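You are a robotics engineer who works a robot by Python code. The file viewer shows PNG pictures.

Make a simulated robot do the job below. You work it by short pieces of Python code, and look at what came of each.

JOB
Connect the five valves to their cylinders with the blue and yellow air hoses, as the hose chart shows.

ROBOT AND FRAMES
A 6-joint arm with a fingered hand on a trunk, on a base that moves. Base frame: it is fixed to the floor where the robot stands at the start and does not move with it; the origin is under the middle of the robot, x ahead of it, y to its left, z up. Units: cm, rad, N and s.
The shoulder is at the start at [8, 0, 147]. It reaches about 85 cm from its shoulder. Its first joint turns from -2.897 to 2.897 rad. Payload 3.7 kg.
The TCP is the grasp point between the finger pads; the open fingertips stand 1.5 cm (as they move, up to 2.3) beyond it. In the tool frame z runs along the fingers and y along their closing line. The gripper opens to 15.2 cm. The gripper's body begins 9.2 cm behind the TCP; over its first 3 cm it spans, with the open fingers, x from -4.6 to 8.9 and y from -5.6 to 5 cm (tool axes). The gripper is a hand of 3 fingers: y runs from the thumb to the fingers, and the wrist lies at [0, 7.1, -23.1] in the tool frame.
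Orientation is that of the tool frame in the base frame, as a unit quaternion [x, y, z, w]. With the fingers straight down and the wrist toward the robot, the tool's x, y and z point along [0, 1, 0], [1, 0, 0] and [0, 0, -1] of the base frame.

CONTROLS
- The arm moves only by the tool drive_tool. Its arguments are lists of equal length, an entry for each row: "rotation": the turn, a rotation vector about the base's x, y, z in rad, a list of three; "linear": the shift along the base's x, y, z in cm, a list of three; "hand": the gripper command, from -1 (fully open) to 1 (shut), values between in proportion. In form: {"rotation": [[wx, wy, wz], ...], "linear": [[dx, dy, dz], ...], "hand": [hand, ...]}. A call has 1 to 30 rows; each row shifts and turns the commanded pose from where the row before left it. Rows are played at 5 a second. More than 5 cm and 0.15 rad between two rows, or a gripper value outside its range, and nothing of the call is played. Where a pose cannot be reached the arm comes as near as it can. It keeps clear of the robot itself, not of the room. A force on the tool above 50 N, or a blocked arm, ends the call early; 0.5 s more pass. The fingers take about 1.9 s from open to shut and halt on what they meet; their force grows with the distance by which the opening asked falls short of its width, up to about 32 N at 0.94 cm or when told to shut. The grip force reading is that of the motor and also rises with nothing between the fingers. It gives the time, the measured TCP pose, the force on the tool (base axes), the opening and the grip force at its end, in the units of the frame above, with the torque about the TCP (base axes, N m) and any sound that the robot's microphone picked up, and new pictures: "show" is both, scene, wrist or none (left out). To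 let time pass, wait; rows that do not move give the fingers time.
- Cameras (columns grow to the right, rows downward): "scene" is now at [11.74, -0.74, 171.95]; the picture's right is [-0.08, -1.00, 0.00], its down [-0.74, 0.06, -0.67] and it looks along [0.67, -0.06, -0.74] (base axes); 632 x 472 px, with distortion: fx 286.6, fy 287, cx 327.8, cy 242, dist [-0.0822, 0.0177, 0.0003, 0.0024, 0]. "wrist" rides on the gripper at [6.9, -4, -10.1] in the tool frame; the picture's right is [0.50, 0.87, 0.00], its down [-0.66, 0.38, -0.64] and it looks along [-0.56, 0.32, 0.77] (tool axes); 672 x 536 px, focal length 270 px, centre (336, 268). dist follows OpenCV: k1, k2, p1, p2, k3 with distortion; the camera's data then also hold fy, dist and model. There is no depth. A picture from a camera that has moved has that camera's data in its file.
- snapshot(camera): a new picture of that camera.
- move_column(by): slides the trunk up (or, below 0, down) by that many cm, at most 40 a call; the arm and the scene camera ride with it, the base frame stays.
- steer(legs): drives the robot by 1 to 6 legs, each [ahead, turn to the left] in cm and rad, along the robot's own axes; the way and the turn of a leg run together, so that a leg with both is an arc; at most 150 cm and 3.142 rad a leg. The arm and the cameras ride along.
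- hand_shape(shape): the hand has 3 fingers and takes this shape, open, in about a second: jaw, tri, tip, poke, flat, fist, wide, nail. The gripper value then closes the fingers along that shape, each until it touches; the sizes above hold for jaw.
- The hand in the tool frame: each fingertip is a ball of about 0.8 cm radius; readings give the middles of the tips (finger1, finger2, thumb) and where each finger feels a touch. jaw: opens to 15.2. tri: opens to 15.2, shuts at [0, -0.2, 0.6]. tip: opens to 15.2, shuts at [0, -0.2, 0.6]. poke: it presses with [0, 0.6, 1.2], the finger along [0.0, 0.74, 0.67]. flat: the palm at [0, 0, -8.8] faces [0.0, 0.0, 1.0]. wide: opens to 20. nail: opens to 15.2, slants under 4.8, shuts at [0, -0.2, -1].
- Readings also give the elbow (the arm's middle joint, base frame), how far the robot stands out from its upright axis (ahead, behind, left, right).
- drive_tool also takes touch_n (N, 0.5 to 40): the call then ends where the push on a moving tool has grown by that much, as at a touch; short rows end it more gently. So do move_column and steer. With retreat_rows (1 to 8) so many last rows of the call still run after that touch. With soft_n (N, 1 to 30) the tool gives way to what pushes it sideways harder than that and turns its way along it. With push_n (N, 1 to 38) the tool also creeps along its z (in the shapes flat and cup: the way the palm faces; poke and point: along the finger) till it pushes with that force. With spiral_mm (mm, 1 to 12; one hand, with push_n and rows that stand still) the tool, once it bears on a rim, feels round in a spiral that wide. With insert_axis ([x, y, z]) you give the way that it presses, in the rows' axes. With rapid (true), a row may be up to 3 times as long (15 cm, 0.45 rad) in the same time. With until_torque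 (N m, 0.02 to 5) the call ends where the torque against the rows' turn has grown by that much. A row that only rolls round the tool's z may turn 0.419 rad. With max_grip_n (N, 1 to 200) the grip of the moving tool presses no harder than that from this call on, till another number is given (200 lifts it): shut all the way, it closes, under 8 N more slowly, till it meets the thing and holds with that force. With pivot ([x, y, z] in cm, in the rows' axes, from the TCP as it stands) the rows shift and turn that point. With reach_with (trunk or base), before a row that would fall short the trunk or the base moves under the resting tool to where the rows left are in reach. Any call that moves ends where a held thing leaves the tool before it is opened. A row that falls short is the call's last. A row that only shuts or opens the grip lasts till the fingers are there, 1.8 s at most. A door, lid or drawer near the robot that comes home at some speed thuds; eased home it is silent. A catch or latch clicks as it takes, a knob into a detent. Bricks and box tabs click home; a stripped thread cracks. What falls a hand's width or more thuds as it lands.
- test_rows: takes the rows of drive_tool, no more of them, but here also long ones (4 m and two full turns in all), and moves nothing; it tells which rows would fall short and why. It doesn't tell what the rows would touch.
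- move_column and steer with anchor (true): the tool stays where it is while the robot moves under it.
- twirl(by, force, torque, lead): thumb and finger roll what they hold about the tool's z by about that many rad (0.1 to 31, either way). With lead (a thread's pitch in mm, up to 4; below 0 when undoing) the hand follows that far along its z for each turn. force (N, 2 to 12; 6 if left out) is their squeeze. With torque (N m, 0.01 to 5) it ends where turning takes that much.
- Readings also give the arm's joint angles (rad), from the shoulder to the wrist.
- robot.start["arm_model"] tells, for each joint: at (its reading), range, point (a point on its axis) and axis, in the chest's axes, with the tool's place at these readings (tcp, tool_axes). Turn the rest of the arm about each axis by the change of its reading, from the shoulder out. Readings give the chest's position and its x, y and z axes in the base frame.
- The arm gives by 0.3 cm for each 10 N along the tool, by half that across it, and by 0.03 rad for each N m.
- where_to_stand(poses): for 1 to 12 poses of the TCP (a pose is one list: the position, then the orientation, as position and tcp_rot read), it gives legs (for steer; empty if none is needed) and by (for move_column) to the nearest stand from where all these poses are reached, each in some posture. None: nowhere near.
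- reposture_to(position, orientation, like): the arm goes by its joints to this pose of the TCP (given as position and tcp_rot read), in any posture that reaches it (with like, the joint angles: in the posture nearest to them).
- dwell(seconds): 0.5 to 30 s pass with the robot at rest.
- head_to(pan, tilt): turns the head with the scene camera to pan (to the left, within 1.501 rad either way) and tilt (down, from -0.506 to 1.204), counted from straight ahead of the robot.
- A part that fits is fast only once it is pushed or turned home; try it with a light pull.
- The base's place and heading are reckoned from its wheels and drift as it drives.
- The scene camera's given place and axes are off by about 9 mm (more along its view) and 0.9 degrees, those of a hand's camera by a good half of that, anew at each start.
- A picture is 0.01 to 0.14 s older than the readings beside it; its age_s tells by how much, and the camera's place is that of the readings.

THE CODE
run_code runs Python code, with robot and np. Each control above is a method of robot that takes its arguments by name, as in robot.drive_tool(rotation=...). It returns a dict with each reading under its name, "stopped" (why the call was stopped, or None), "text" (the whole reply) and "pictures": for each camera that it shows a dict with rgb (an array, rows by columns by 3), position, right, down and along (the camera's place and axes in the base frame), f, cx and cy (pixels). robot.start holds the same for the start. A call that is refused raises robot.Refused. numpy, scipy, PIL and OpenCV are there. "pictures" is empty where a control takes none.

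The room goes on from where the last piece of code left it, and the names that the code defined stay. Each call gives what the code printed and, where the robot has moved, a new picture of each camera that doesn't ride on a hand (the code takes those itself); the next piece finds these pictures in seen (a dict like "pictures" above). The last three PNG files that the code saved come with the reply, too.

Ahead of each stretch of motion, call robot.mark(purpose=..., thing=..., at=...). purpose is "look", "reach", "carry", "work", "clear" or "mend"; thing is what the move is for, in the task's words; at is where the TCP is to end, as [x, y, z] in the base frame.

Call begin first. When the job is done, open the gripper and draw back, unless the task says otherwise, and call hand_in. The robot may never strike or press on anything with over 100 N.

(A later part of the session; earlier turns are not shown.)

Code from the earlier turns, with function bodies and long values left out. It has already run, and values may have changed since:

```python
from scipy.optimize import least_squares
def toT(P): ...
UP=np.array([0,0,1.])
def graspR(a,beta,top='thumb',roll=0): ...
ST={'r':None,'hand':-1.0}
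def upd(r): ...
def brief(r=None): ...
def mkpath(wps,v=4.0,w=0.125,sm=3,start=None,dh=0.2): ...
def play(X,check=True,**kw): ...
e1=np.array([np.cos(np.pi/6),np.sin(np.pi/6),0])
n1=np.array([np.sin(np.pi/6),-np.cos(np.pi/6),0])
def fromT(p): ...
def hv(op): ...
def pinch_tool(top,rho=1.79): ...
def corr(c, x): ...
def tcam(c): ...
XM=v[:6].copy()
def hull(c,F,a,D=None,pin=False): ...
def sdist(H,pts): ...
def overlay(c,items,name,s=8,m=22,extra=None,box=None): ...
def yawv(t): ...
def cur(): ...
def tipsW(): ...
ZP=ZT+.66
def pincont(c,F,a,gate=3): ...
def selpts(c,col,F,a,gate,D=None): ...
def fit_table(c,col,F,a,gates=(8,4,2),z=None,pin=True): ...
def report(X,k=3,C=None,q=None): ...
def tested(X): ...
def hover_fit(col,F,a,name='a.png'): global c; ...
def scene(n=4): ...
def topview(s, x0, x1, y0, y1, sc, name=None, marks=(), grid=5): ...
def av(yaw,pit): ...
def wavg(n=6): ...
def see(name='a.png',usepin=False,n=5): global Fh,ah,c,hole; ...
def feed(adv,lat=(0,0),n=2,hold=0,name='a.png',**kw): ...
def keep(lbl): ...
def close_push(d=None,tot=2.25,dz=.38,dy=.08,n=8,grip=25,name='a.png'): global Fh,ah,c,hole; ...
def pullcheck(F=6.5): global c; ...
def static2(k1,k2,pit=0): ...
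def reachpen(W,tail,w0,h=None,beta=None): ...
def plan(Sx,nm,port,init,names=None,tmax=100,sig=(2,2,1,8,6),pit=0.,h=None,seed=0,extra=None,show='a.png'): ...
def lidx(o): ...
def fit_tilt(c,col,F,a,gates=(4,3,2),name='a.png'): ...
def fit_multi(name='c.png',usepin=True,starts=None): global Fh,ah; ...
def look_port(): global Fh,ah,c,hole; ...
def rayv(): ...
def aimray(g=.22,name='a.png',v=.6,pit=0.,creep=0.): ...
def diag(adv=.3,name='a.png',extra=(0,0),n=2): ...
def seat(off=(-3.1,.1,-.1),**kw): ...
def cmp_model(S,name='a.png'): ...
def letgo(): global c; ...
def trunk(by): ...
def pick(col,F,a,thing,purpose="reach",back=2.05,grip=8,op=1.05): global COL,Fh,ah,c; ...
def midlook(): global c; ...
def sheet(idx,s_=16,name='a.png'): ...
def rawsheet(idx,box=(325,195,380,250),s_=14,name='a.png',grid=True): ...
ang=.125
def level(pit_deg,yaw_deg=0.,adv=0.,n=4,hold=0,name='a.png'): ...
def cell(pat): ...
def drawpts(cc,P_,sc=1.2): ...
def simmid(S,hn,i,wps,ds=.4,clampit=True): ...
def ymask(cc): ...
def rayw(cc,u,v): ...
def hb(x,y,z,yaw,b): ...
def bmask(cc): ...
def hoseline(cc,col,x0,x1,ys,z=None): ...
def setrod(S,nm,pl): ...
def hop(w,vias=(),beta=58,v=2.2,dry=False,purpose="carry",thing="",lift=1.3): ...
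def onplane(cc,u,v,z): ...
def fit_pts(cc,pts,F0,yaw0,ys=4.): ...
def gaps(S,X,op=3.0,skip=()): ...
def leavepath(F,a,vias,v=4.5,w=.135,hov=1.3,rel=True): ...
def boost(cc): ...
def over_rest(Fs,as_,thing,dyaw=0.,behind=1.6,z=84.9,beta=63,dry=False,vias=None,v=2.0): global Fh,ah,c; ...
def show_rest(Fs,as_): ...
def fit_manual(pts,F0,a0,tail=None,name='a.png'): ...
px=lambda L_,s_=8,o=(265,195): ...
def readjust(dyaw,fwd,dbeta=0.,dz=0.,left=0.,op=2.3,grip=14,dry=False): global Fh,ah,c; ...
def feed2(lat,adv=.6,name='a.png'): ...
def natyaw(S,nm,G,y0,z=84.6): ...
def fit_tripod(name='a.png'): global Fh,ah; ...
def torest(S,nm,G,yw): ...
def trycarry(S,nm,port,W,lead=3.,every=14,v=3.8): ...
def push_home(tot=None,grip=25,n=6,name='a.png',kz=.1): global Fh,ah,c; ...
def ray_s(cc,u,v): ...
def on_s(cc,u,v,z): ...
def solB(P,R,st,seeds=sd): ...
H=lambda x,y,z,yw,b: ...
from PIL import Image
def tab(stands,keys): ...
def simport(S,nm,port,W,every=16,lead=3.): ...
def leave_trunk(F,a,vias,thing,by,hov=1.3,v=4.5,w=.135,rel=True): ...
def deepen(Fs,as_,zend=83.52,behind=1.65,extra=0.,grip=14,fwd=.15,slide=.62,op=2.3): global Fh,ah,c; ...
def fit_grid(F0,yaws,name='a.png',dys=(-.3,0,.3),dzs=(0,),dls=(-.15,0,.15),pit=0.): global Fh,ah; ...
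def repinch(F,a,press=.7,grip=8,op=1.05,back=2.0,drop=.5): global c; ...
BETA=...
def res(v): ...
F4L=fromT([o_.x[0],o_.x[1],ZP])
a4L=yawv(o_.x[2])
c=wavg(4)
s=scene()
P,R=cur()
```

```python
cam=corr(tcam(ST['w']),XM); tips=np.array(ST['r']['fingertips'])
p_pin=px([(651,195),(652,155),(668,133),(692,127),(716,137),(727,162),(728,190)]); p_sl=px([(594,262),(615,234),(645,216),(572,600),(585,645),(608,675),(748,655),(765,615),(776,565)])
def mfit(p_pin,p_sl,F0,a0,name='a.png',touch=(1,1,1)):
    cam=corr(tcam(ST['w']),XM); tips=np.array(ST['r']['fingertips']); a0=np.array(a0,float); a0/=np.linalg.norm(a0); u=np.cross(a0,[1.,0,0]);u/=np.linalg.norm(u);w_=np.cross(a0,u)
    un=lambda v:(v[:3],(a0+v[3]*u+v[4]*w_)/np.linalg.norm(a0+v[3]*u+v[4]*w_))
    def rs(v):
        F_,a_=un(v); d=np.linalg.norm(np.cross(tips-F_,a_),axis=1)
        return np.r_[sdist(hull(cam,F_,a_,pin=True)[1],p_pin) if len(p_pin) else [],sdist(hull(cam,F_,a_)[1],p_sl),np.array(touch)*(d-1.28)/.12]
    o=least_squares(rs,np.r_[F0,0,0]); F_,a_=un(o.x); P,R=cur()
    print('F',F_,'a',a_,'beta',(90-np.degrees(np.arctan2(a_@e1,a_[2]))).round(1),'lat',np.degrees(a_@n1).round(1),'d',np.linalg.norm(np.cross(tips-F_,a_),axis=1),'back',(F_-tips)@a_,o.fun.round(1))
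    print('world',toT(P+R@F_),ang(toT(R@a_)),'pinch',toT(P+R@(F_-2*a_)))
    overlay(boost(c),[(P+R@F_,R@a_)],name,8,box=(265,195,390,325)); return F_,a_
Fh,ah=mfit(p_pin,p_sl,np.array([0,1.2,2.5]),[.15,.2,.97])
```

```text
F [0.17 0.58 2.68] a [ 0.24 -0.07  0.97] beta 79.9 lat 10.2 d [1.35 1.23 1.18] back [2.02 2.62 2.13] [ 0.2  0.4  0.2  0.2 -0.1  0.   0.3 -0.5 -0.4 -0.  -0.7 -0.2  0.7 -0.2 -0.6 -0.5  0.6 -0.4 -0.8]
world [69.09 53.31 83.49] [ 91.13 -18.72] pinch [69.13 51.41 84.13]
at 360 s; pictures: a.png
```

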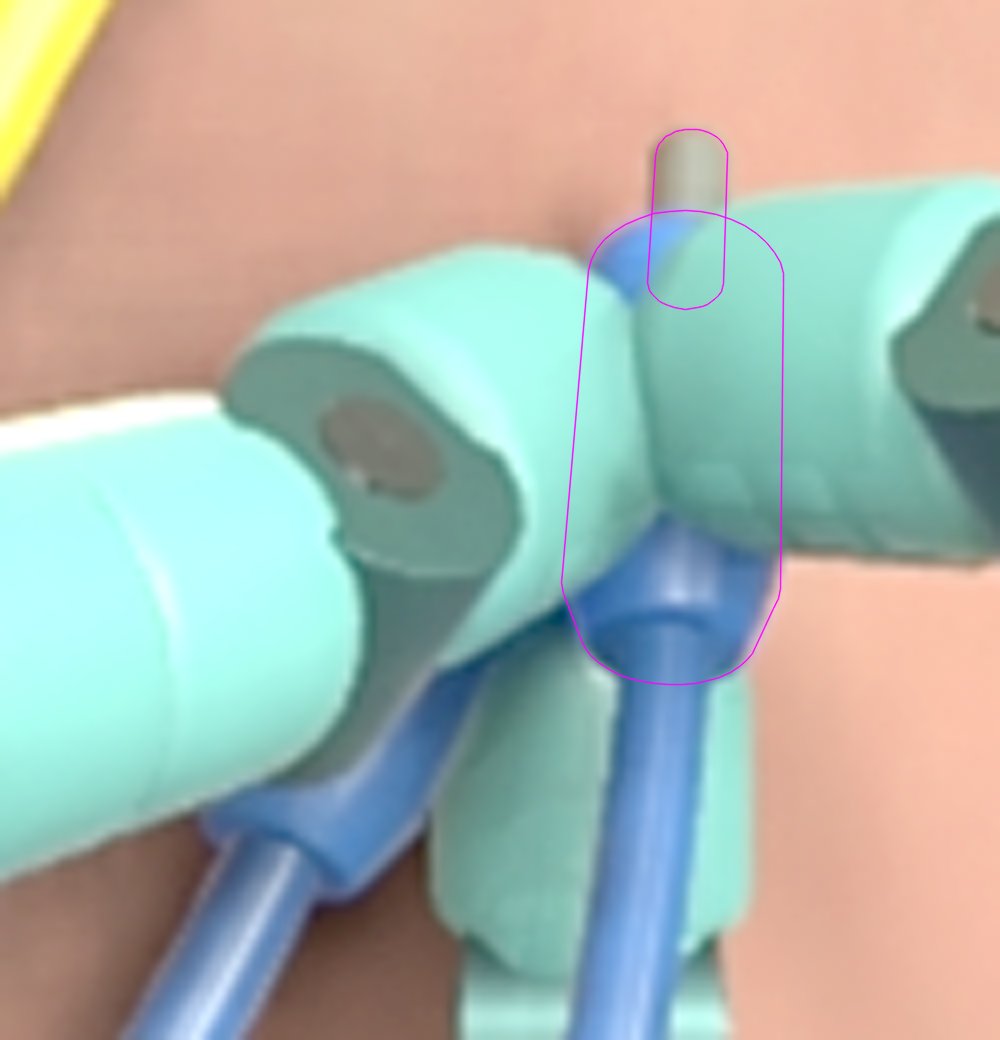

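```python
P,R=cur(); print('centre',toT(P+R@pinch_tool('f1',1.5)))
robot.mark(purpose="mend",thing="the blue plug for 3 OUT: centre it on the sleeve for an even grip",at=P.tolist())
T_=lambda *v:fromT(np.array(v,float)).tolist()
lin=[T_(0,0,.4),T_(-.3,-.15,.25),T_(-.6,-.3,0),T_(-.15,0,-.05),T_(.1,0,0),T_(.5,.25,0),T_(.45,.25,-.15),T_(0,0,-.4),T_(0,0,0)]
hand=[1.]*5+[hv(2.3)]*4
r=upd(robot.drive_tool(rotation=[[0,0,0]]*len(lin),linear=lin,hand=hand)); ST['hand']=hv(2.3); brief(); c=wavg(4); print('tips',toT(tipsW()).round(2).tolist())
P,R=cur(); overlay(boost(c),[(fromT([68.55,53.0,83.86]),yawv(np.radians(80))),(F4L,a4L)],'a.png',8,box=(265,195,390,325))
```

```text
centre [68.27 51.02 83.46]
t 361.9 stop None P [78.12, 34.01, 84.41] F [0.8, -1.0, -0.1] w 3.21 ff 0.1 q [-0.621, -0.264, 0.0, 1.669, 0.864, -1.491, -0.175] chest z 140.27
   fingertips [[1.77, 1.01, 0.58], [-2.3, 1.25, 0.59], [0.0, -2.57, 0.54]]
   joints allow a turn about the tool's z of [2.443, -3.316]
tips [[68.45, 52.28, 85.88], [70.37, 50.27, 82.89], [65.98, 51.03, 83.0]]
at 362 s; pictures: scene, a.png
```

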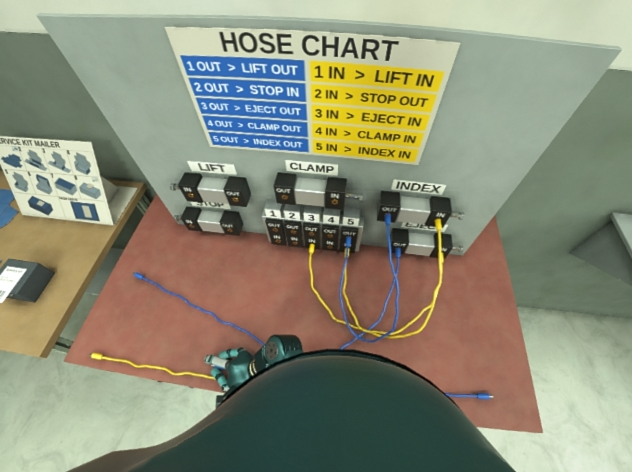

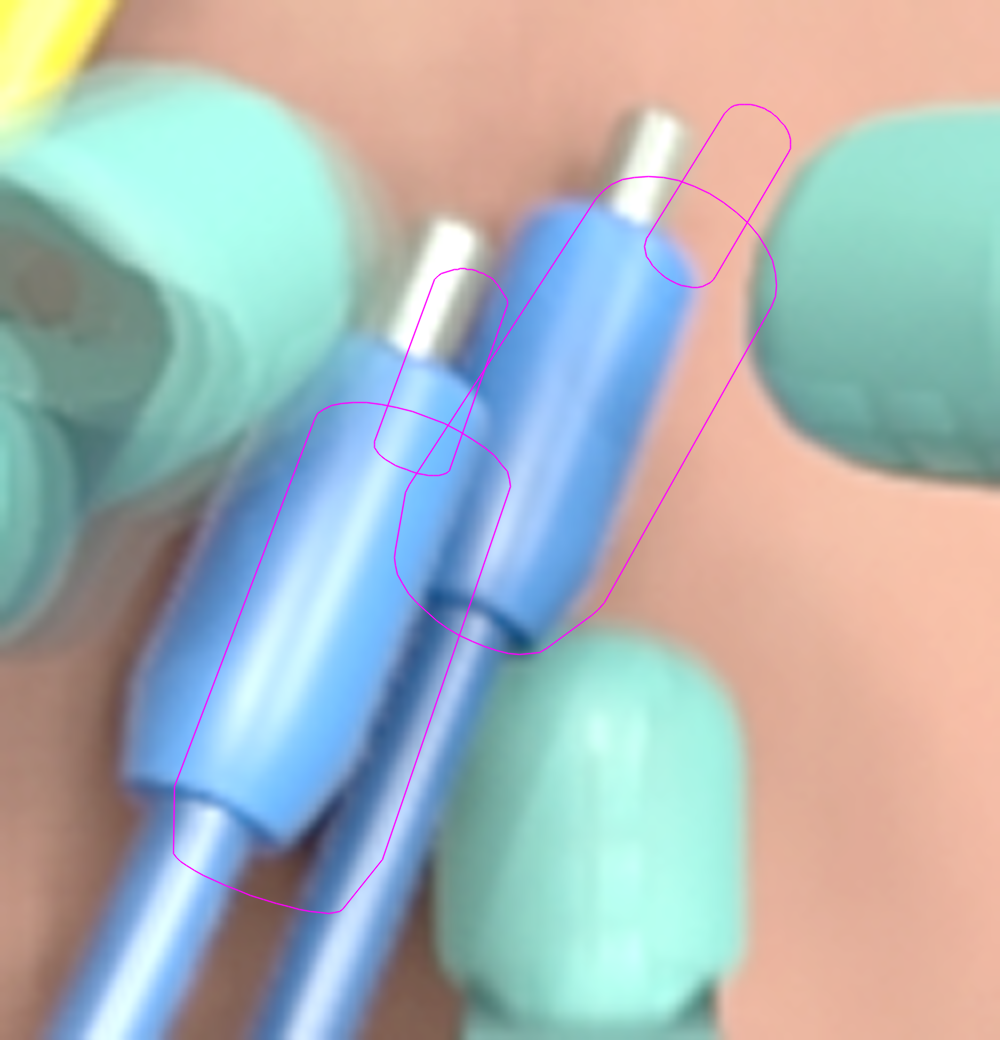

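```python
r=upd(robot.dwell(seconds=.5)); brief(); c=wavg(4); print('tips',toT(tipsW()).round(2).tolist())
F4L,a4L,q4,e_=fit_table(c,'B',fromT([67.8,51.4,ZP]),yawv(np.radians(93)),gates=(5,3,2)); print(toT(F4L),ang(toT(a4L)),e_)
F,a,q,e_=fit_table(c,'B',fromT([69.2,53.2,ZP]),yawv(np.radians(88)),gates=(5,3,2)); print(toT(F),ang(toT(a)),e_)
overlay(boost(c),[(F,a,q),(F4L,a4L,q4)],'a.png',8,box=(265,195,390,325))
Image.fromarray(boost(c)['rgb']).resize((1344,1072),Image.LANCZOS).save('b.png')
```

```text
t 363.3 stop None P [78.15, 34.01, 84.44] F [-0.6, -0.4, 0.1] w 2.36 ff 0.0 q [-0.621, -0.264, 0.0, 1.67, 0.864, -1.491, -0.173] chest z 140.28
   mean force [0.22, -0.11, 0.45]
   fingertips [[1.77, 1.01, 0.58], [-1.98, 1.09, 0.8], [-0.01, -1.98, 0.56]]
   touch [None, [-1.64, 0.52, 0.95], [-0.47, -1.63, 0.86]]
tips [[68.47, 52.28, 85.9], [70.14, 50.6, 82.99], [66.53, 51.09, 83.27]]
[67.83 51.67 82.56] [98.18  0.  ] 0.5578463071591562
[69.63 54.07 82.56] [82.09  0.  ] 0.5607792738657768
at 363 s; pictures: scene, a.png, b.png
```

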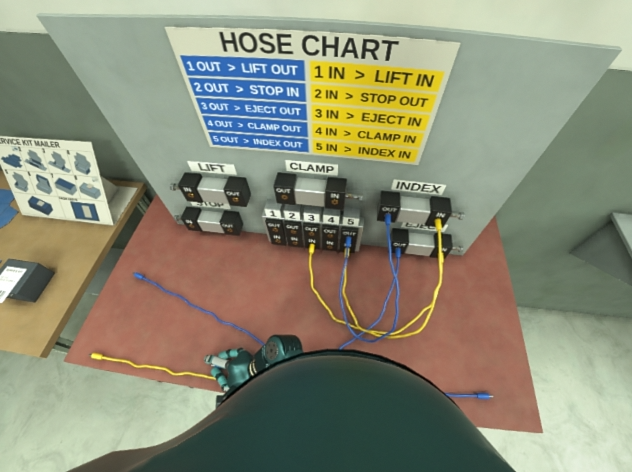

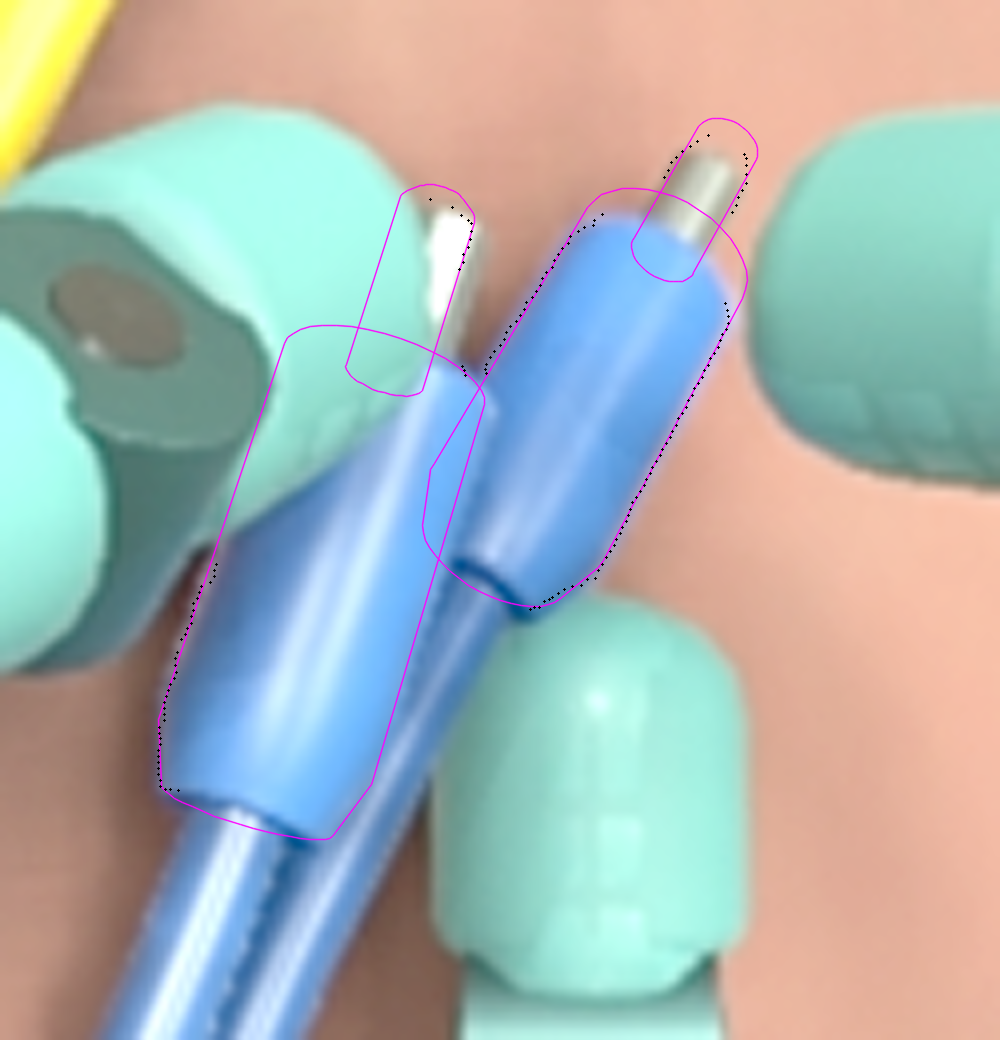

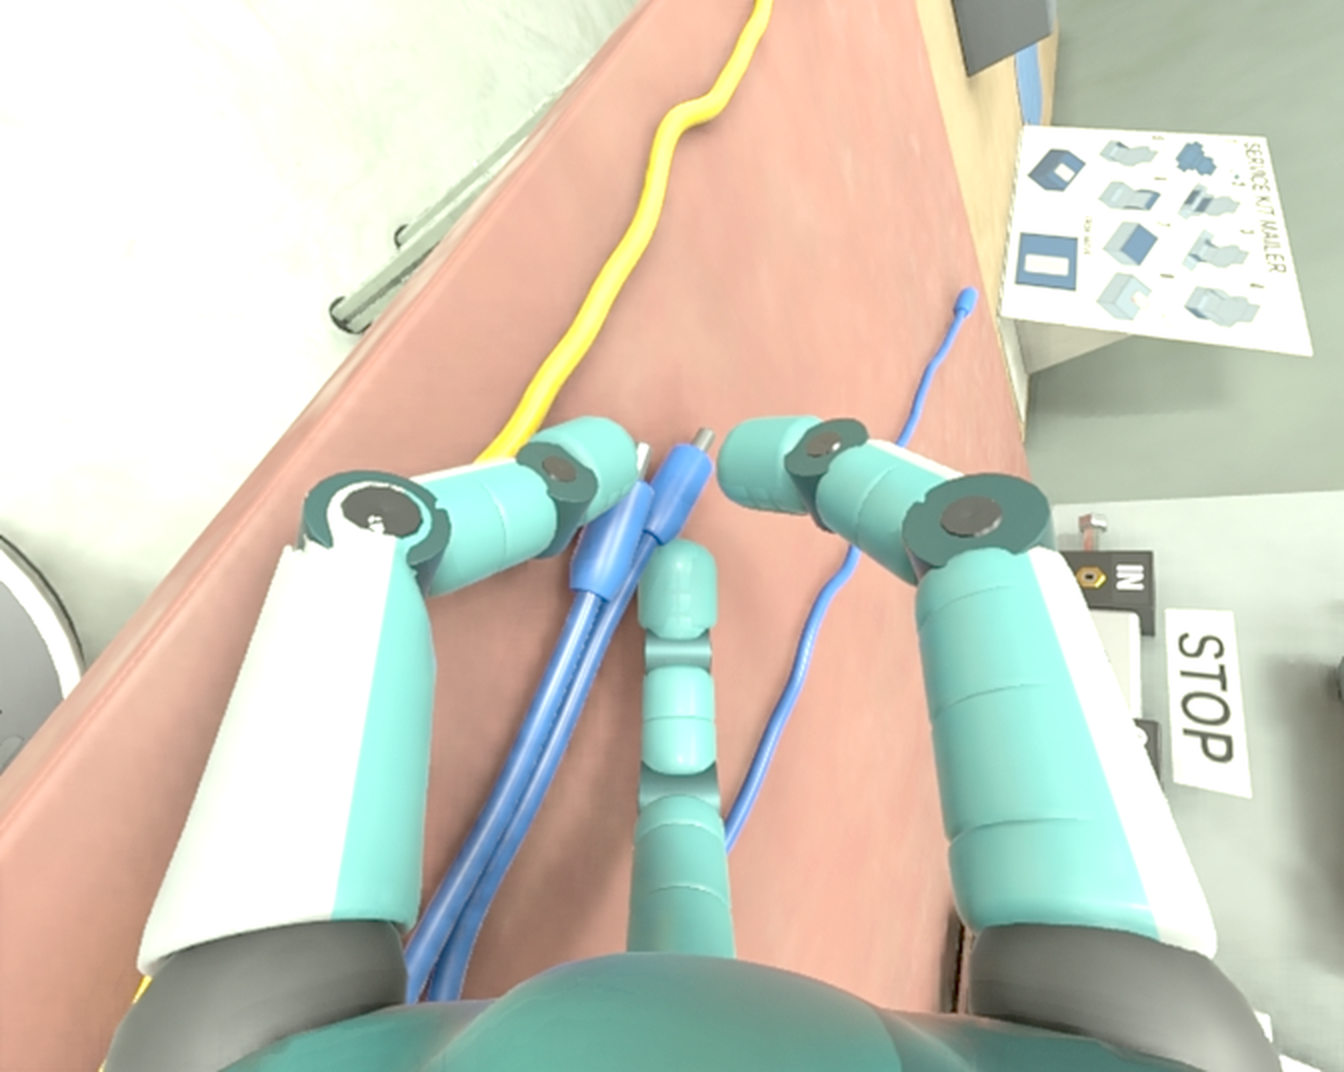

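```python
F4L=fromT([67.9,51.55,ZP]); a4L=yawv(np.radians(96))
P,R=cur(); Rg=graspR(yawv(np.radians(82)),np.radians(49),'f1'); th=np.array([0,-2.1,.58])
tp=lambda *p_:fromT(np.array(p_,float))-Rg@th
ST['hand']=hv(2.6)
X=mkpath([(P+1.3*UP,R,None,.7),(tp(67.6,54.3,84.7),Rg,None,1.2),(tp(67.85,54.2,83.2),Rg,None,.7),(tp(69.3,53.9,83.2),Rg,None,.7),(tp(70.9,53.2,83.2),Rg,None,.7),(tp(70.1,52.6,83.9),Rg,None,.7)],sm=2,w=.12)
report(X,2)
robot.mark(purpose="mend",thing="the blue plug for 3 OUT: nudge it clear of the other plug",at=X[-1,:3].tolist())
r=play(tested(X)); brief()
F,a=hover_fit('B',fromT([72.0,54.0,ZP]),yawv(np.radians(76)))
Image.fromarray(c['rgb']).save('b.png')
```

```text
[[-0.62 -0.27  1.67  0.86 -1.49 -0.17  0.   68.22 50.8  84.41 29.62  0.39]
 [-0.62 -0.27  1.72  0.86 -1.52 -0.14  0.   68.23 50.84 85.39 29.6   1.38]
 [-0.71 -0.2   1.75  0.79 -1.57  0.03  0.   68.81 52.51 85.79 28.52  1.78]
 [-0.78 -0.12  1.72  0.73 -1.63  0.17  0.   69.46 54.2  85.58 27.38  1.6 ]
 [-0.77 -0.1   1.67  0.73 -1.62  0.14  0.   69.86 54.16 84.51 26.95  0.52]
 [-0.73 -0.08  1.64  0.73 -1.64  0.11  0.   71.06 53.88 84.37 25.75  0.39]
 [-0.69 -0.07  1.62  0.72 -1.67  0.07  0.   72.31 53.38 84.37 24.5   0.39]
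 [-0.67 -0.08  1.66  0.72 -1.69  0.08  0.   72.16 52.76 84.88 24.66  0.89]
 [-0.68 -0.09  1.68  0.72 -1.7   0.08  0.   71.94 52.6  85.07 24.88  1.09]]
t 366.8 stop None P [82.09, 34.96, 85.06] F [1.1, 0.3, 0.6] w 2.7 ff 0.1 q [-0.674, -0.089, 0.0, 1.672, 0.726, -1.695, 0.077] chest z 140.28
   fingertips [[1.87, 1.05, 0.61], [-1.92, 1.06, 0.63], [-0.02, -2.1, 0.55]]
   joints allow a turn about the tool's z of [2.618, -3.142]
plug [72.06 53.3  82.56] [0.15 0.99 0.  ] 0.53 116
at 367 s; pictures: scene, a.png, b.png
```

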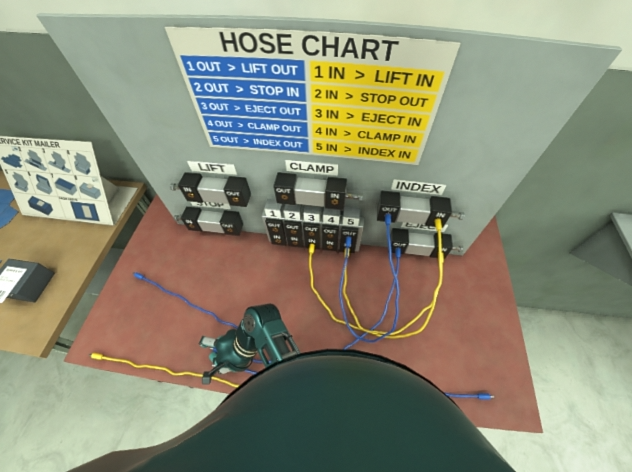

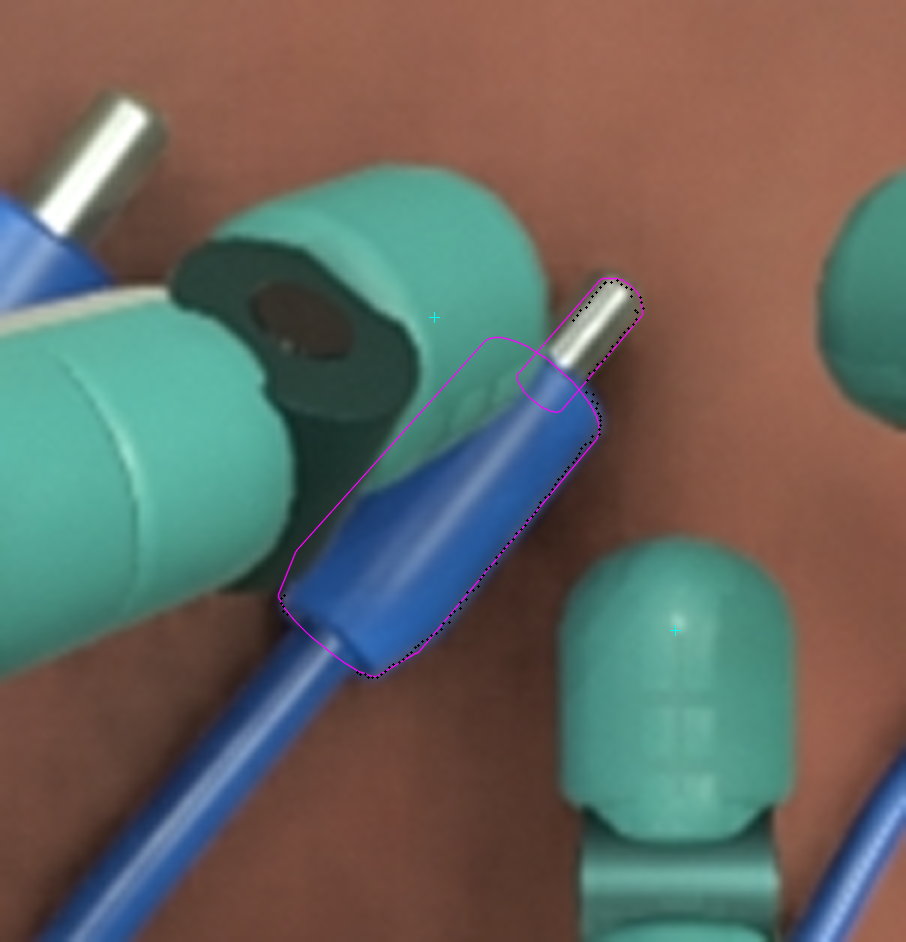

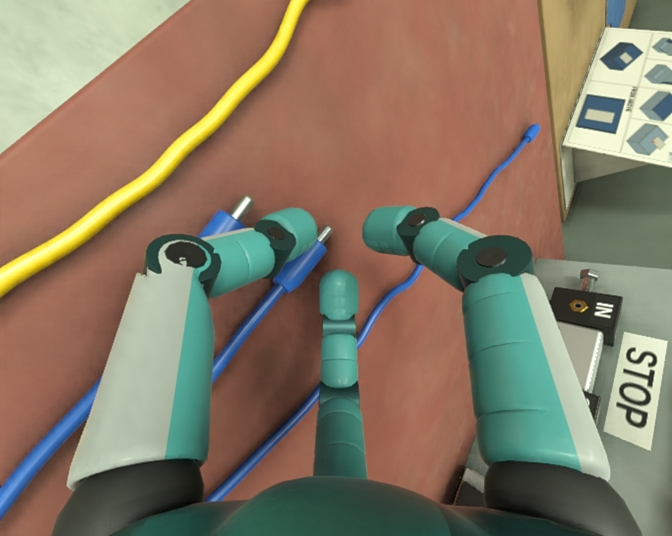

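```python
F4L,a4L,q4,e_=fit_table(c,'B',F4L,a4L,gates=(8,5,3,2)); print('rest',toT(F4L),ang(toT(a4L)),e_,len(q4)); overlay(c,[(F4L,a4L,q4)],'b.png',6,box=(160,170,300,290))
B0_=BETA; BETA=np.radians(48)
try: pick('B',F,a,"the loose plug of the blue hose from EJECT OUT, for 3 OUT",purpose="mend",back=1.9)
finally: BETA=B0_
```

```text
rest [67.99 51.44 82.56] [89.94  0.  ] 0.552474883031548 89
t 368.6 stop None P [81.85, 33.87, 83.8] F [-1.9, -0.6, 11.8] w 2.08 ff 8.4 q [-0.656, -0.099, 0.0, 1.644, 0.707, -1.684, 0.052] chest z 140.26
   mean force [-1.37, -1.41, 12.17]
   fingertips [[0.65, 0.46, 0.1], [-1.35, 0.81, 0.36], [0.06, -1.44, 0.42]]
   touch [None, [-1.06, 0.23, 0.56], [-0.42, -1.0, 0.68]]
   joints allow a turn about the tool's z of [2.793, -3.142]
tips [[72.09, 52.15, 84.28], [73.26, 51.13, 82.95], [70.65, 51.61, 82.98]]
inhand F [0.19 0.18 2.02] a [0.56 0.34 0.75] beta 48.9 lat -0.5 d [1.67 1.37 1.37] back [1.09 1.91 1.82] n 49 23 rms 0.36
d23 2.66 offset(touch) -0.24 offset(fit) -0.34 top 0.8 False
at 369 s; pictures: scene, b.png, c.png
```

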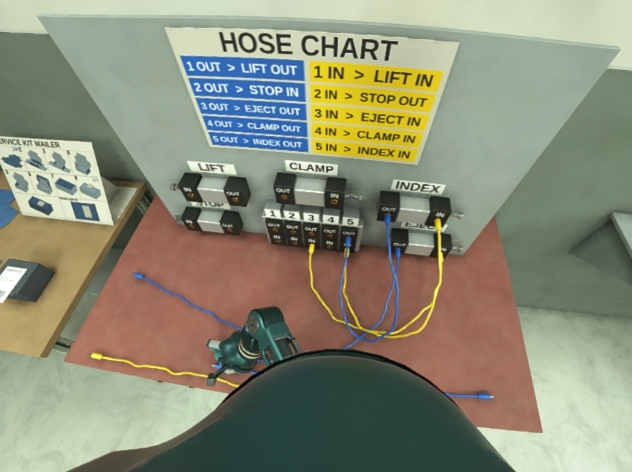

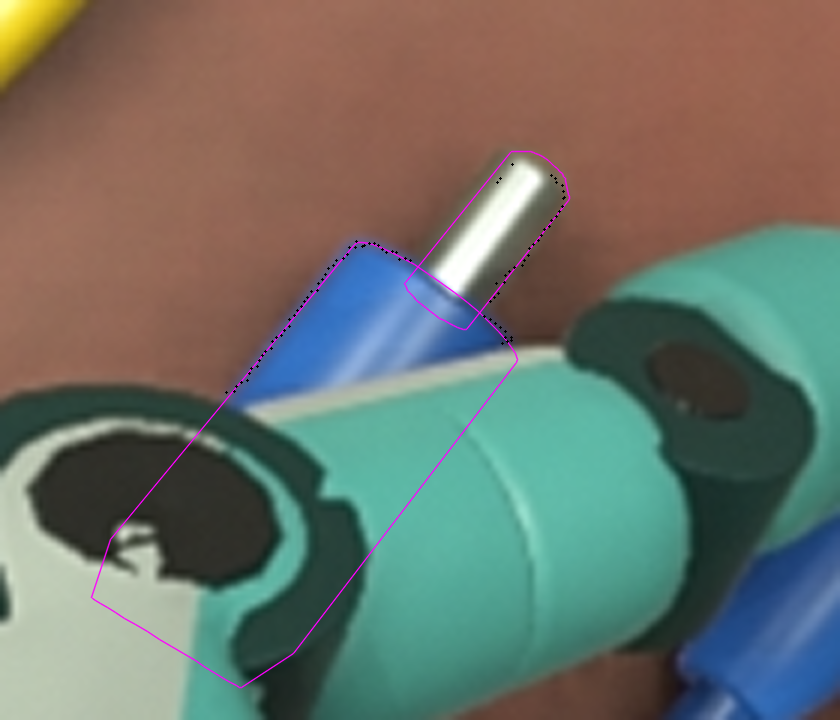

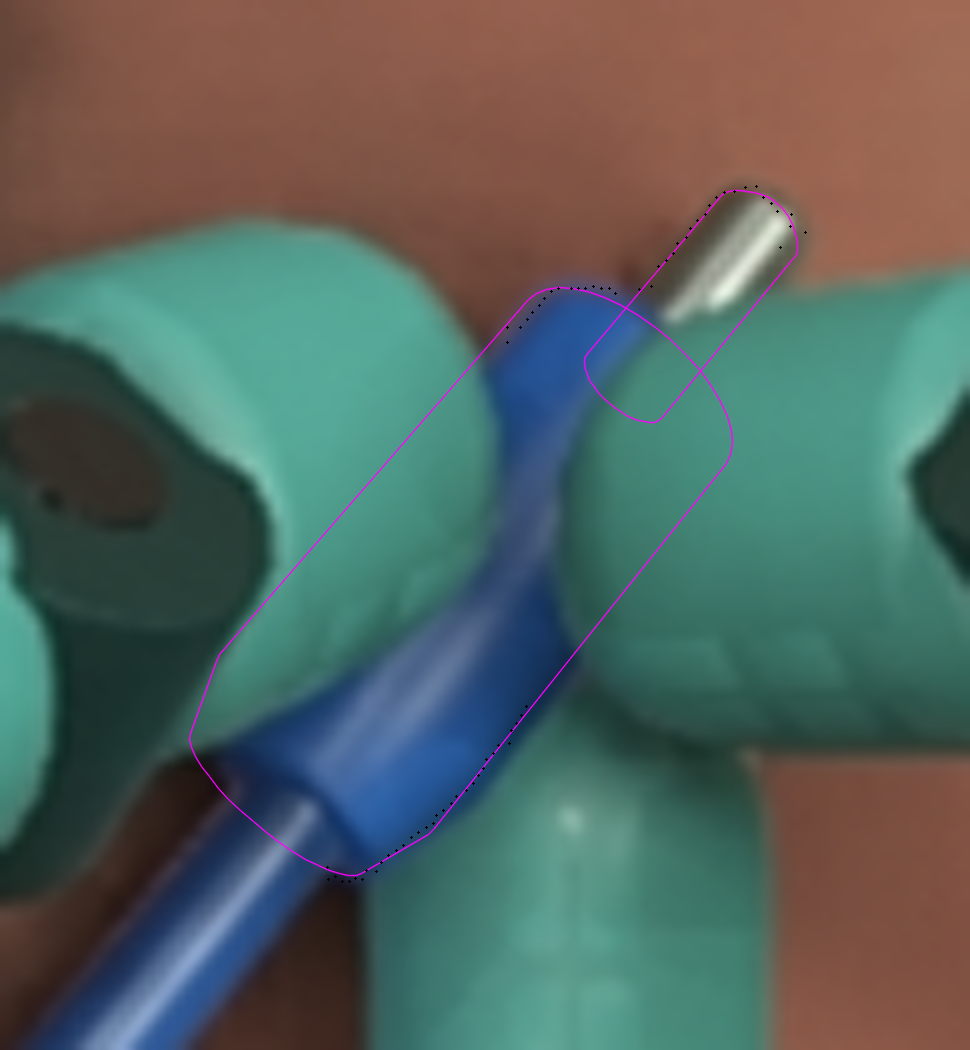

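```python
vs=[((69.8,48.6,84.8),.5),((66.9,47.4,84.9),.9)]
over_rest(F4L,a4L,"the blue plug for 3 OUT, onto a loose sleeve as a rest for a deeper grip",dyaw=-4,beta=60,z=84.8,behind=1.3,vias=vs,v=1.6)
P,R=cur(); print('rear rim',toT(P+R@(Fh-2.86*ah)),'centre',toT(P+R@pinch_tool('f1',1.5)))
print(hoseline(c,'B',66,71,[44,45,46,47,47.5,48]))
```

```text
t 371.1 stop None P [77.56, 33.32, 85.66] F [0.7, 0.8, -0.4] w 1.64 ff 4.0 q [-0.574, -0.246, 0.0, 1.719, 0.833, -1.646, -0.202] chest z 140.32
   fingertips [[0.97, 0.63, 0.4], [-1.23, 0.82, 0.51], [-0.01, -1.5, 0.61]]
   touch [None, [-1.2, 0.09, 0.71], [-0.54, -1.02, 0.73]]
   joints allow a turn about the tool's z of [2.793, -2.793]
inhand F [0.22 0.22 2.09] a [0.64 0.4  0.66] beta 41.4 lat -1.5 d [1.83 1.41 1.39] back [0.48 1.73 1.81] n 60 13 rms 0.56
d23 2.62 offset(touch) -0.3 offset(fit) -0.48 top 1.16 False
pinch [67.86 49.96 84.22] [83.81 18.35] rest is left by -0.12 behind its front 1.49 tips z [84.84 84.72]
rear rim [67.78 49.24 83.98] centre [67.86 50.13 84.72]
[(44, [68.05, 68.81], [np.float64(0.52), np.float64(0.76)]), (45, [68.55], [np.float64(1.44)]), (46, [68.11, 68.91], [np.float64(0.6), np.float64(0.8)]), (47, [68.1, 68.99], [np.float64(0.46), np.float64(0.8)]), (47.5, [68.06, 69.03], [np.float64(0.42), np.float64(0.8)]), (48, [68.1, 69.09], [np.float64(0.38), np.float64(0.8)])]
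at 371 s; pictures: scene, a.png
```

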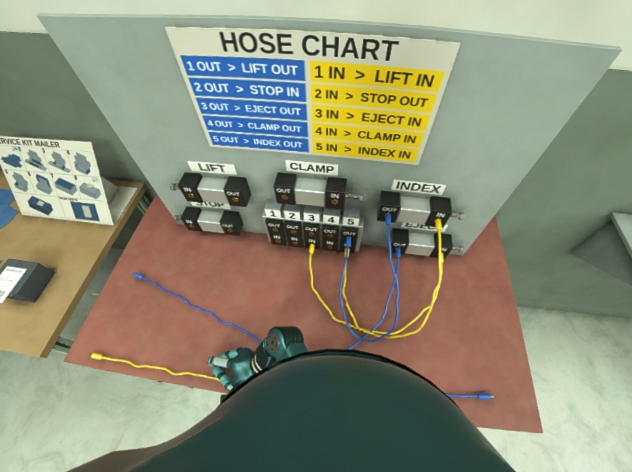

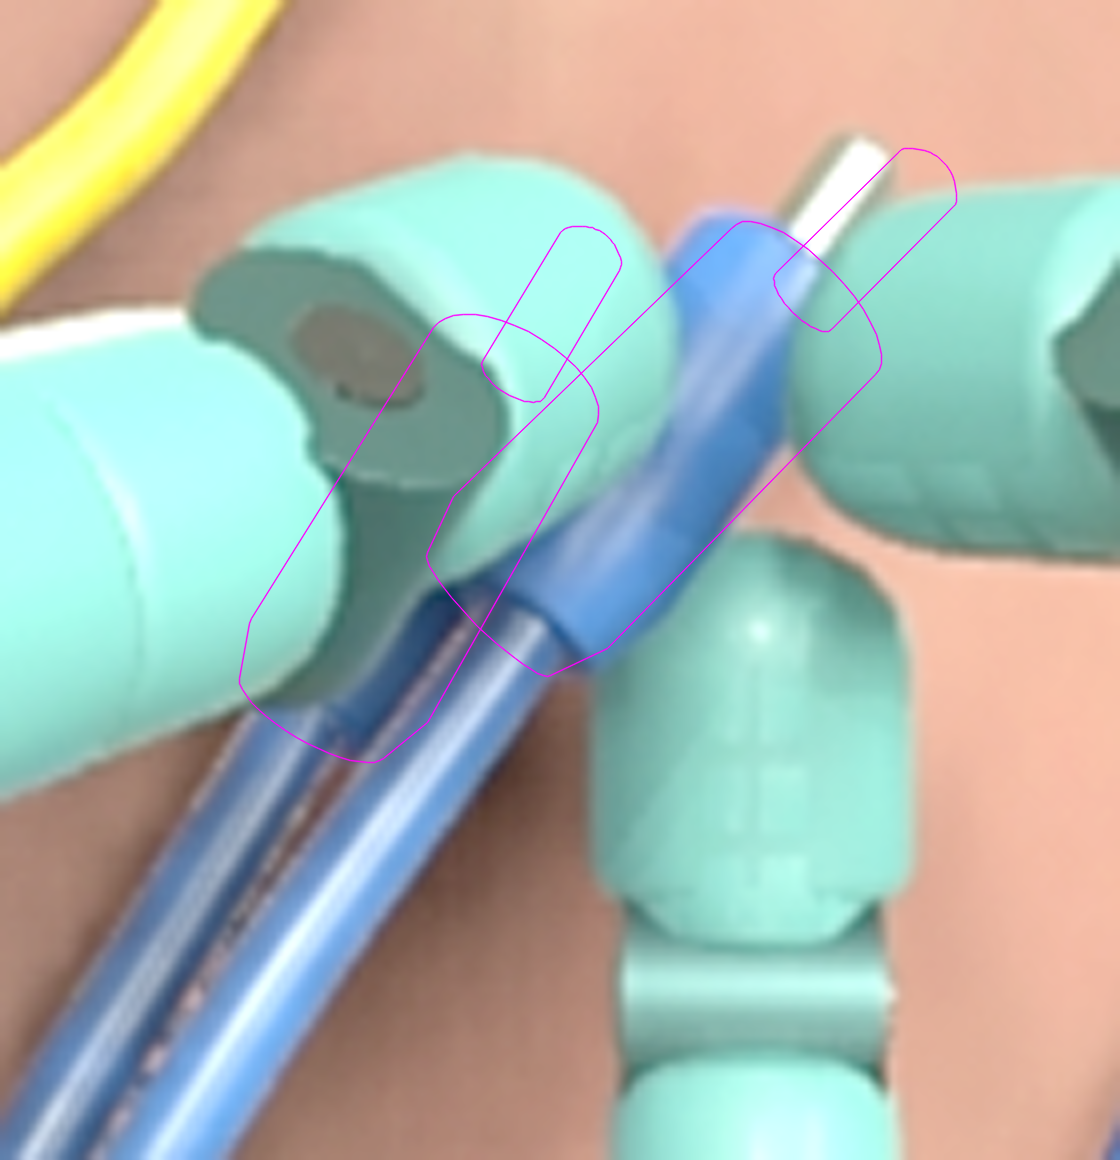

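```python
P,R=cur()
fit_grid(fromT([68.05,52.0,84.7]),(84,88),dys=(-.15,.15),dls=(-.15,.1),pit=9,name='b.png')
p_sl=px([(350,752),(385,715),(420,668),(455,615)],8,(245,195))
def res2(v):
    F_=fromT([v[0],v[1],ZP]); a_=yawv(np.radians(90)); return np.r_[sdist(hull(c,F_,a_)[1],p_sl),(v[1]-51.44)*10]
o_=least_squares(res2,[67.9,51.44]); print(o_.x,o_.fun.round(1)); F4L=fromT([o_.x[0],o_.x[1],ZP])
show_rest(F4L,a4L); print('rear rim',toT(P+R@(Fh-2.86*ah)),'centre',toT(P+R@pinch_tool('f1',1.5)))
```

```text
inhand F [0.03 0.12 2.34] a [0.52 0.34 0.78] beta 51.7 lat -1.9 d [2.04 1.41 1.38] back [0.86 1.86 1.93] n 64 22 rms 0.37
d23 2.62 offset(touch) -0.32 offset(fit) -0.48 top 1.16 False
world [68.1  52.05 84.57] [83.54  8.11]
[67.75 51.39] [ 0.6 -0.4 -0.3  0.2 -0.5]
pinch [67.86 49.99 84.27] [83.54  8.11] rest is left by 0.11 behind its front 1.4 tips z [84.84 84.72]
rear rim [67.78 49.24 84.17] centre [67.86 50.13 84.72]
at 371 s; pictures: b.png, a.png
```

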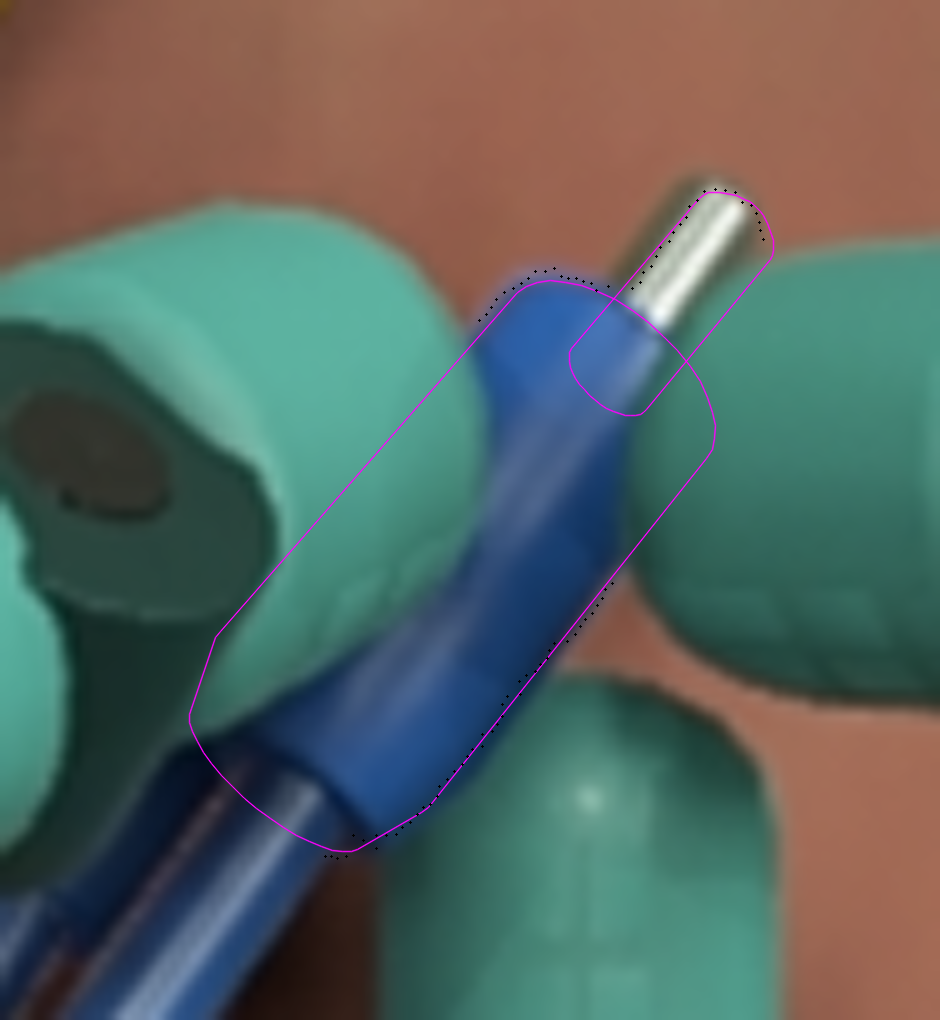

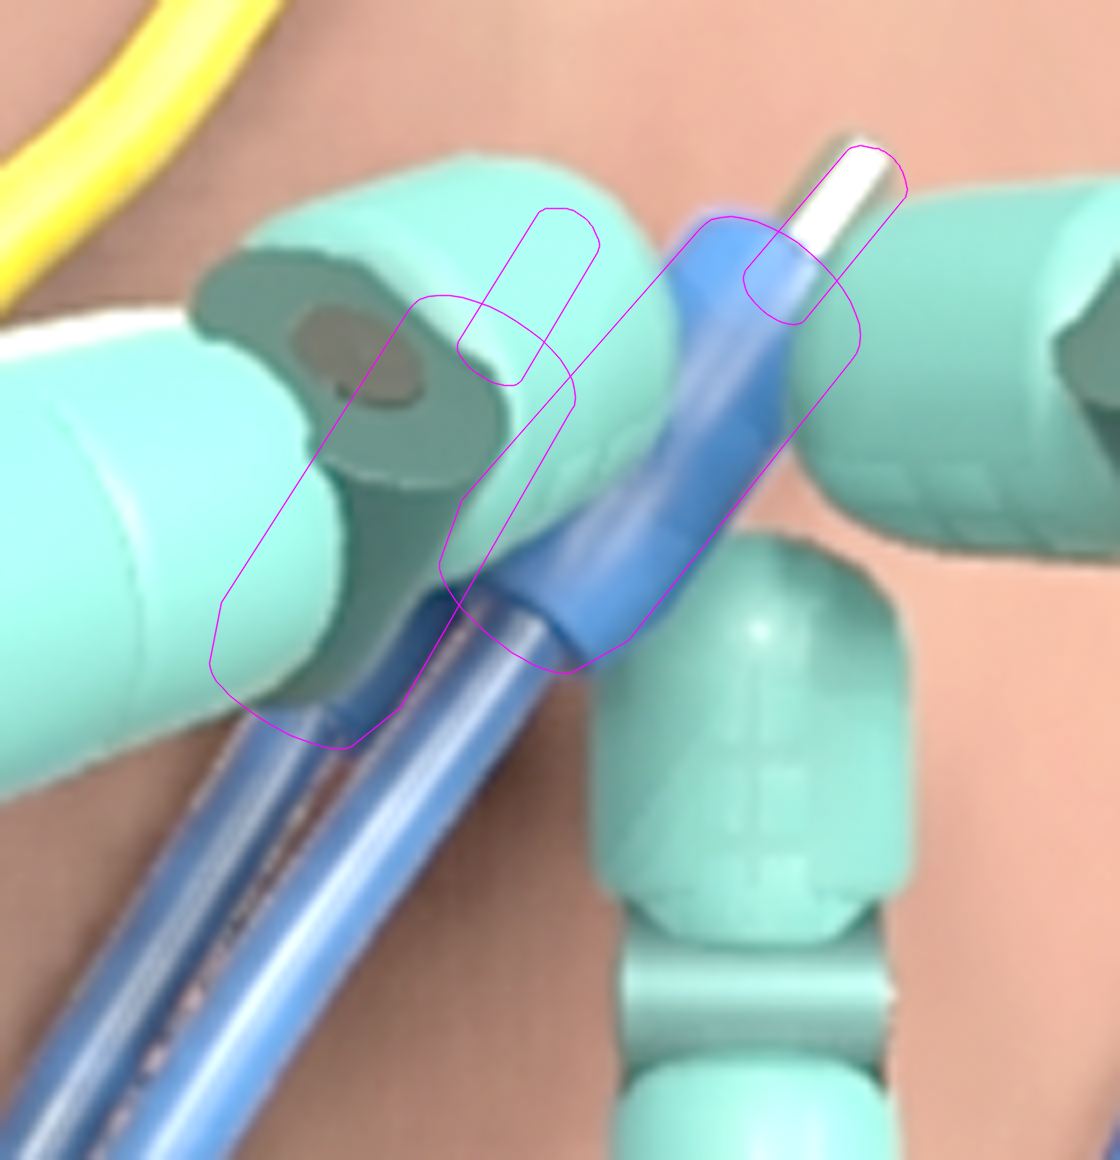

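```python
lin=[T_(0,0,-.18),T_(0,0,-.12),T_(0,0,0),T_(0,.1,-.1),T_(0,.1,-.2),T_(0,0,-.1)]
r=upd(robot.drive_tool(rotation=[[0,0,0]]*len(lin),linear=lin,hand=[ST['hand']]*2+[hv(2.15)]*4)); ST['hand']=hv(2.15); brief(); c=wavg(4); print('tips',toT(tipsW()).round(2).tolist())
overlay(boost(c),[(fromT([68.1,52.1,84.05]),fromT(av(83.5,4))),(F4L,a4L)],'a.png',8,box=(245,195,385,340))
```

```text
t 373.0 stop None P [77.57, 33.41, 84.86] F [0.8, -0.1, 0.8] w 2.1 ff 0.2 q [-0.583, -0.239, 0.0, 1.684, 0.833, -1.62, -0.216] chest z 140.32
   fingertips [[1.26, 0.67, 0.4], [-1.48, 0.9, 0.49], [0.03, -1.74, 0.63]]
   joints allow a turn about the tool's z of [2.793, -2.793]
tips [[67.89, 51.23, 85.91], [69.36, 50.05, 83.91], [66.34, 50.4, 83.84]]
at 373 s; pictures: scene, a.png
```

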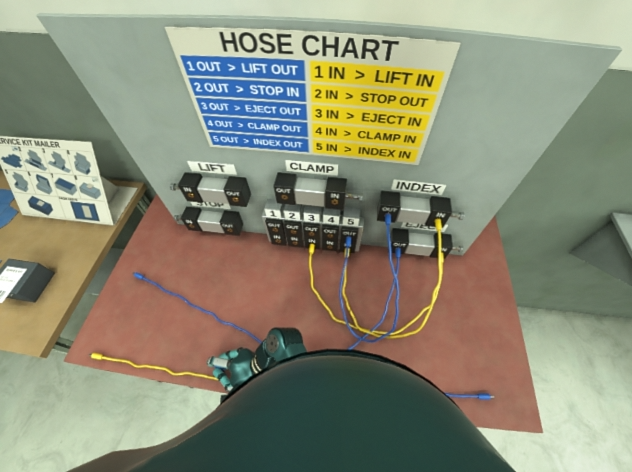

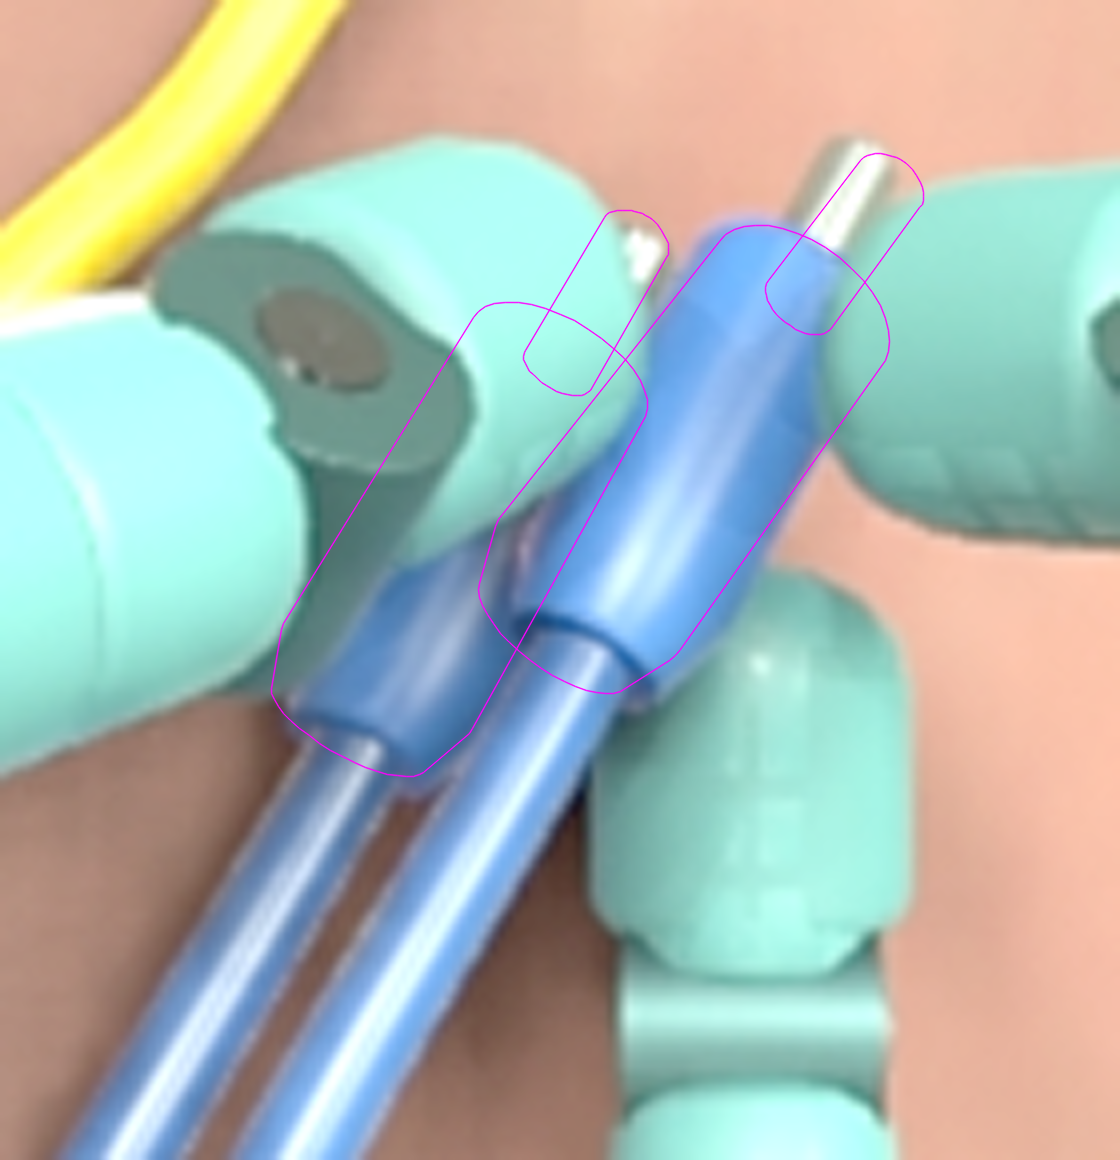

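```python
def fit_rest(col,F0,a0,zrim=83.87,name='a.png',gates=(4,3,2)):
    y0=np.radians(ang(toT(a0))[0]); v=np.r_[toT(F0)[:2],y0,np.radians(3)]
    def un(v):
        a_=av(np.degrees(v[2]),np.degrees(v[3])); return fromT([v[0],v[1],zrim+2.86*a_[2]]),fromT(a_)
    for g in gates:
        q=selpts(c,col,*un(v),g); qp=pincont(c,*un(v),min(g,3))
        rs=lambda v:np.r_[sdist(hull(c,*un(v))[1],q)*.6,sdist(hull(c,*un(v),pin=True)[1],qp)*.8,(v[3]-.04)/.03]
        v=least_squares(rs,v,loss='soft_l1',f_scale=.7).x
    F_,a_=un(v); P,R=cur(); G=tipsW()[1:].mean(0); l_=np.cross(UP,a_)
    print('plug',toT(F_),ang(toT(a_)),'left of the tips by',((F_-G)@l_).round(2),'back',((F_-G)@a_).round(2),'hand yaw',ang(toT(R@(.48*e1+.87*np.array([0,0,1.]))))[0].round(1),len(q),len(qp))
    overlay(boost(c),[(F_,a_,np.r_[q,qp])],name,8,box=(265,195,390,325)); return F_,a_
Fr,ar=fit_rest('B',fromT([68.08,52.1,84.0]),yawv(np.radians(88)))
```

```text
plug [68.08 52.18 83.92] [88.07  0.93] left of the tips by -0.17 back 1.96 hand yaw 85.5 67 16
at 373 s; pictures: a.png
```

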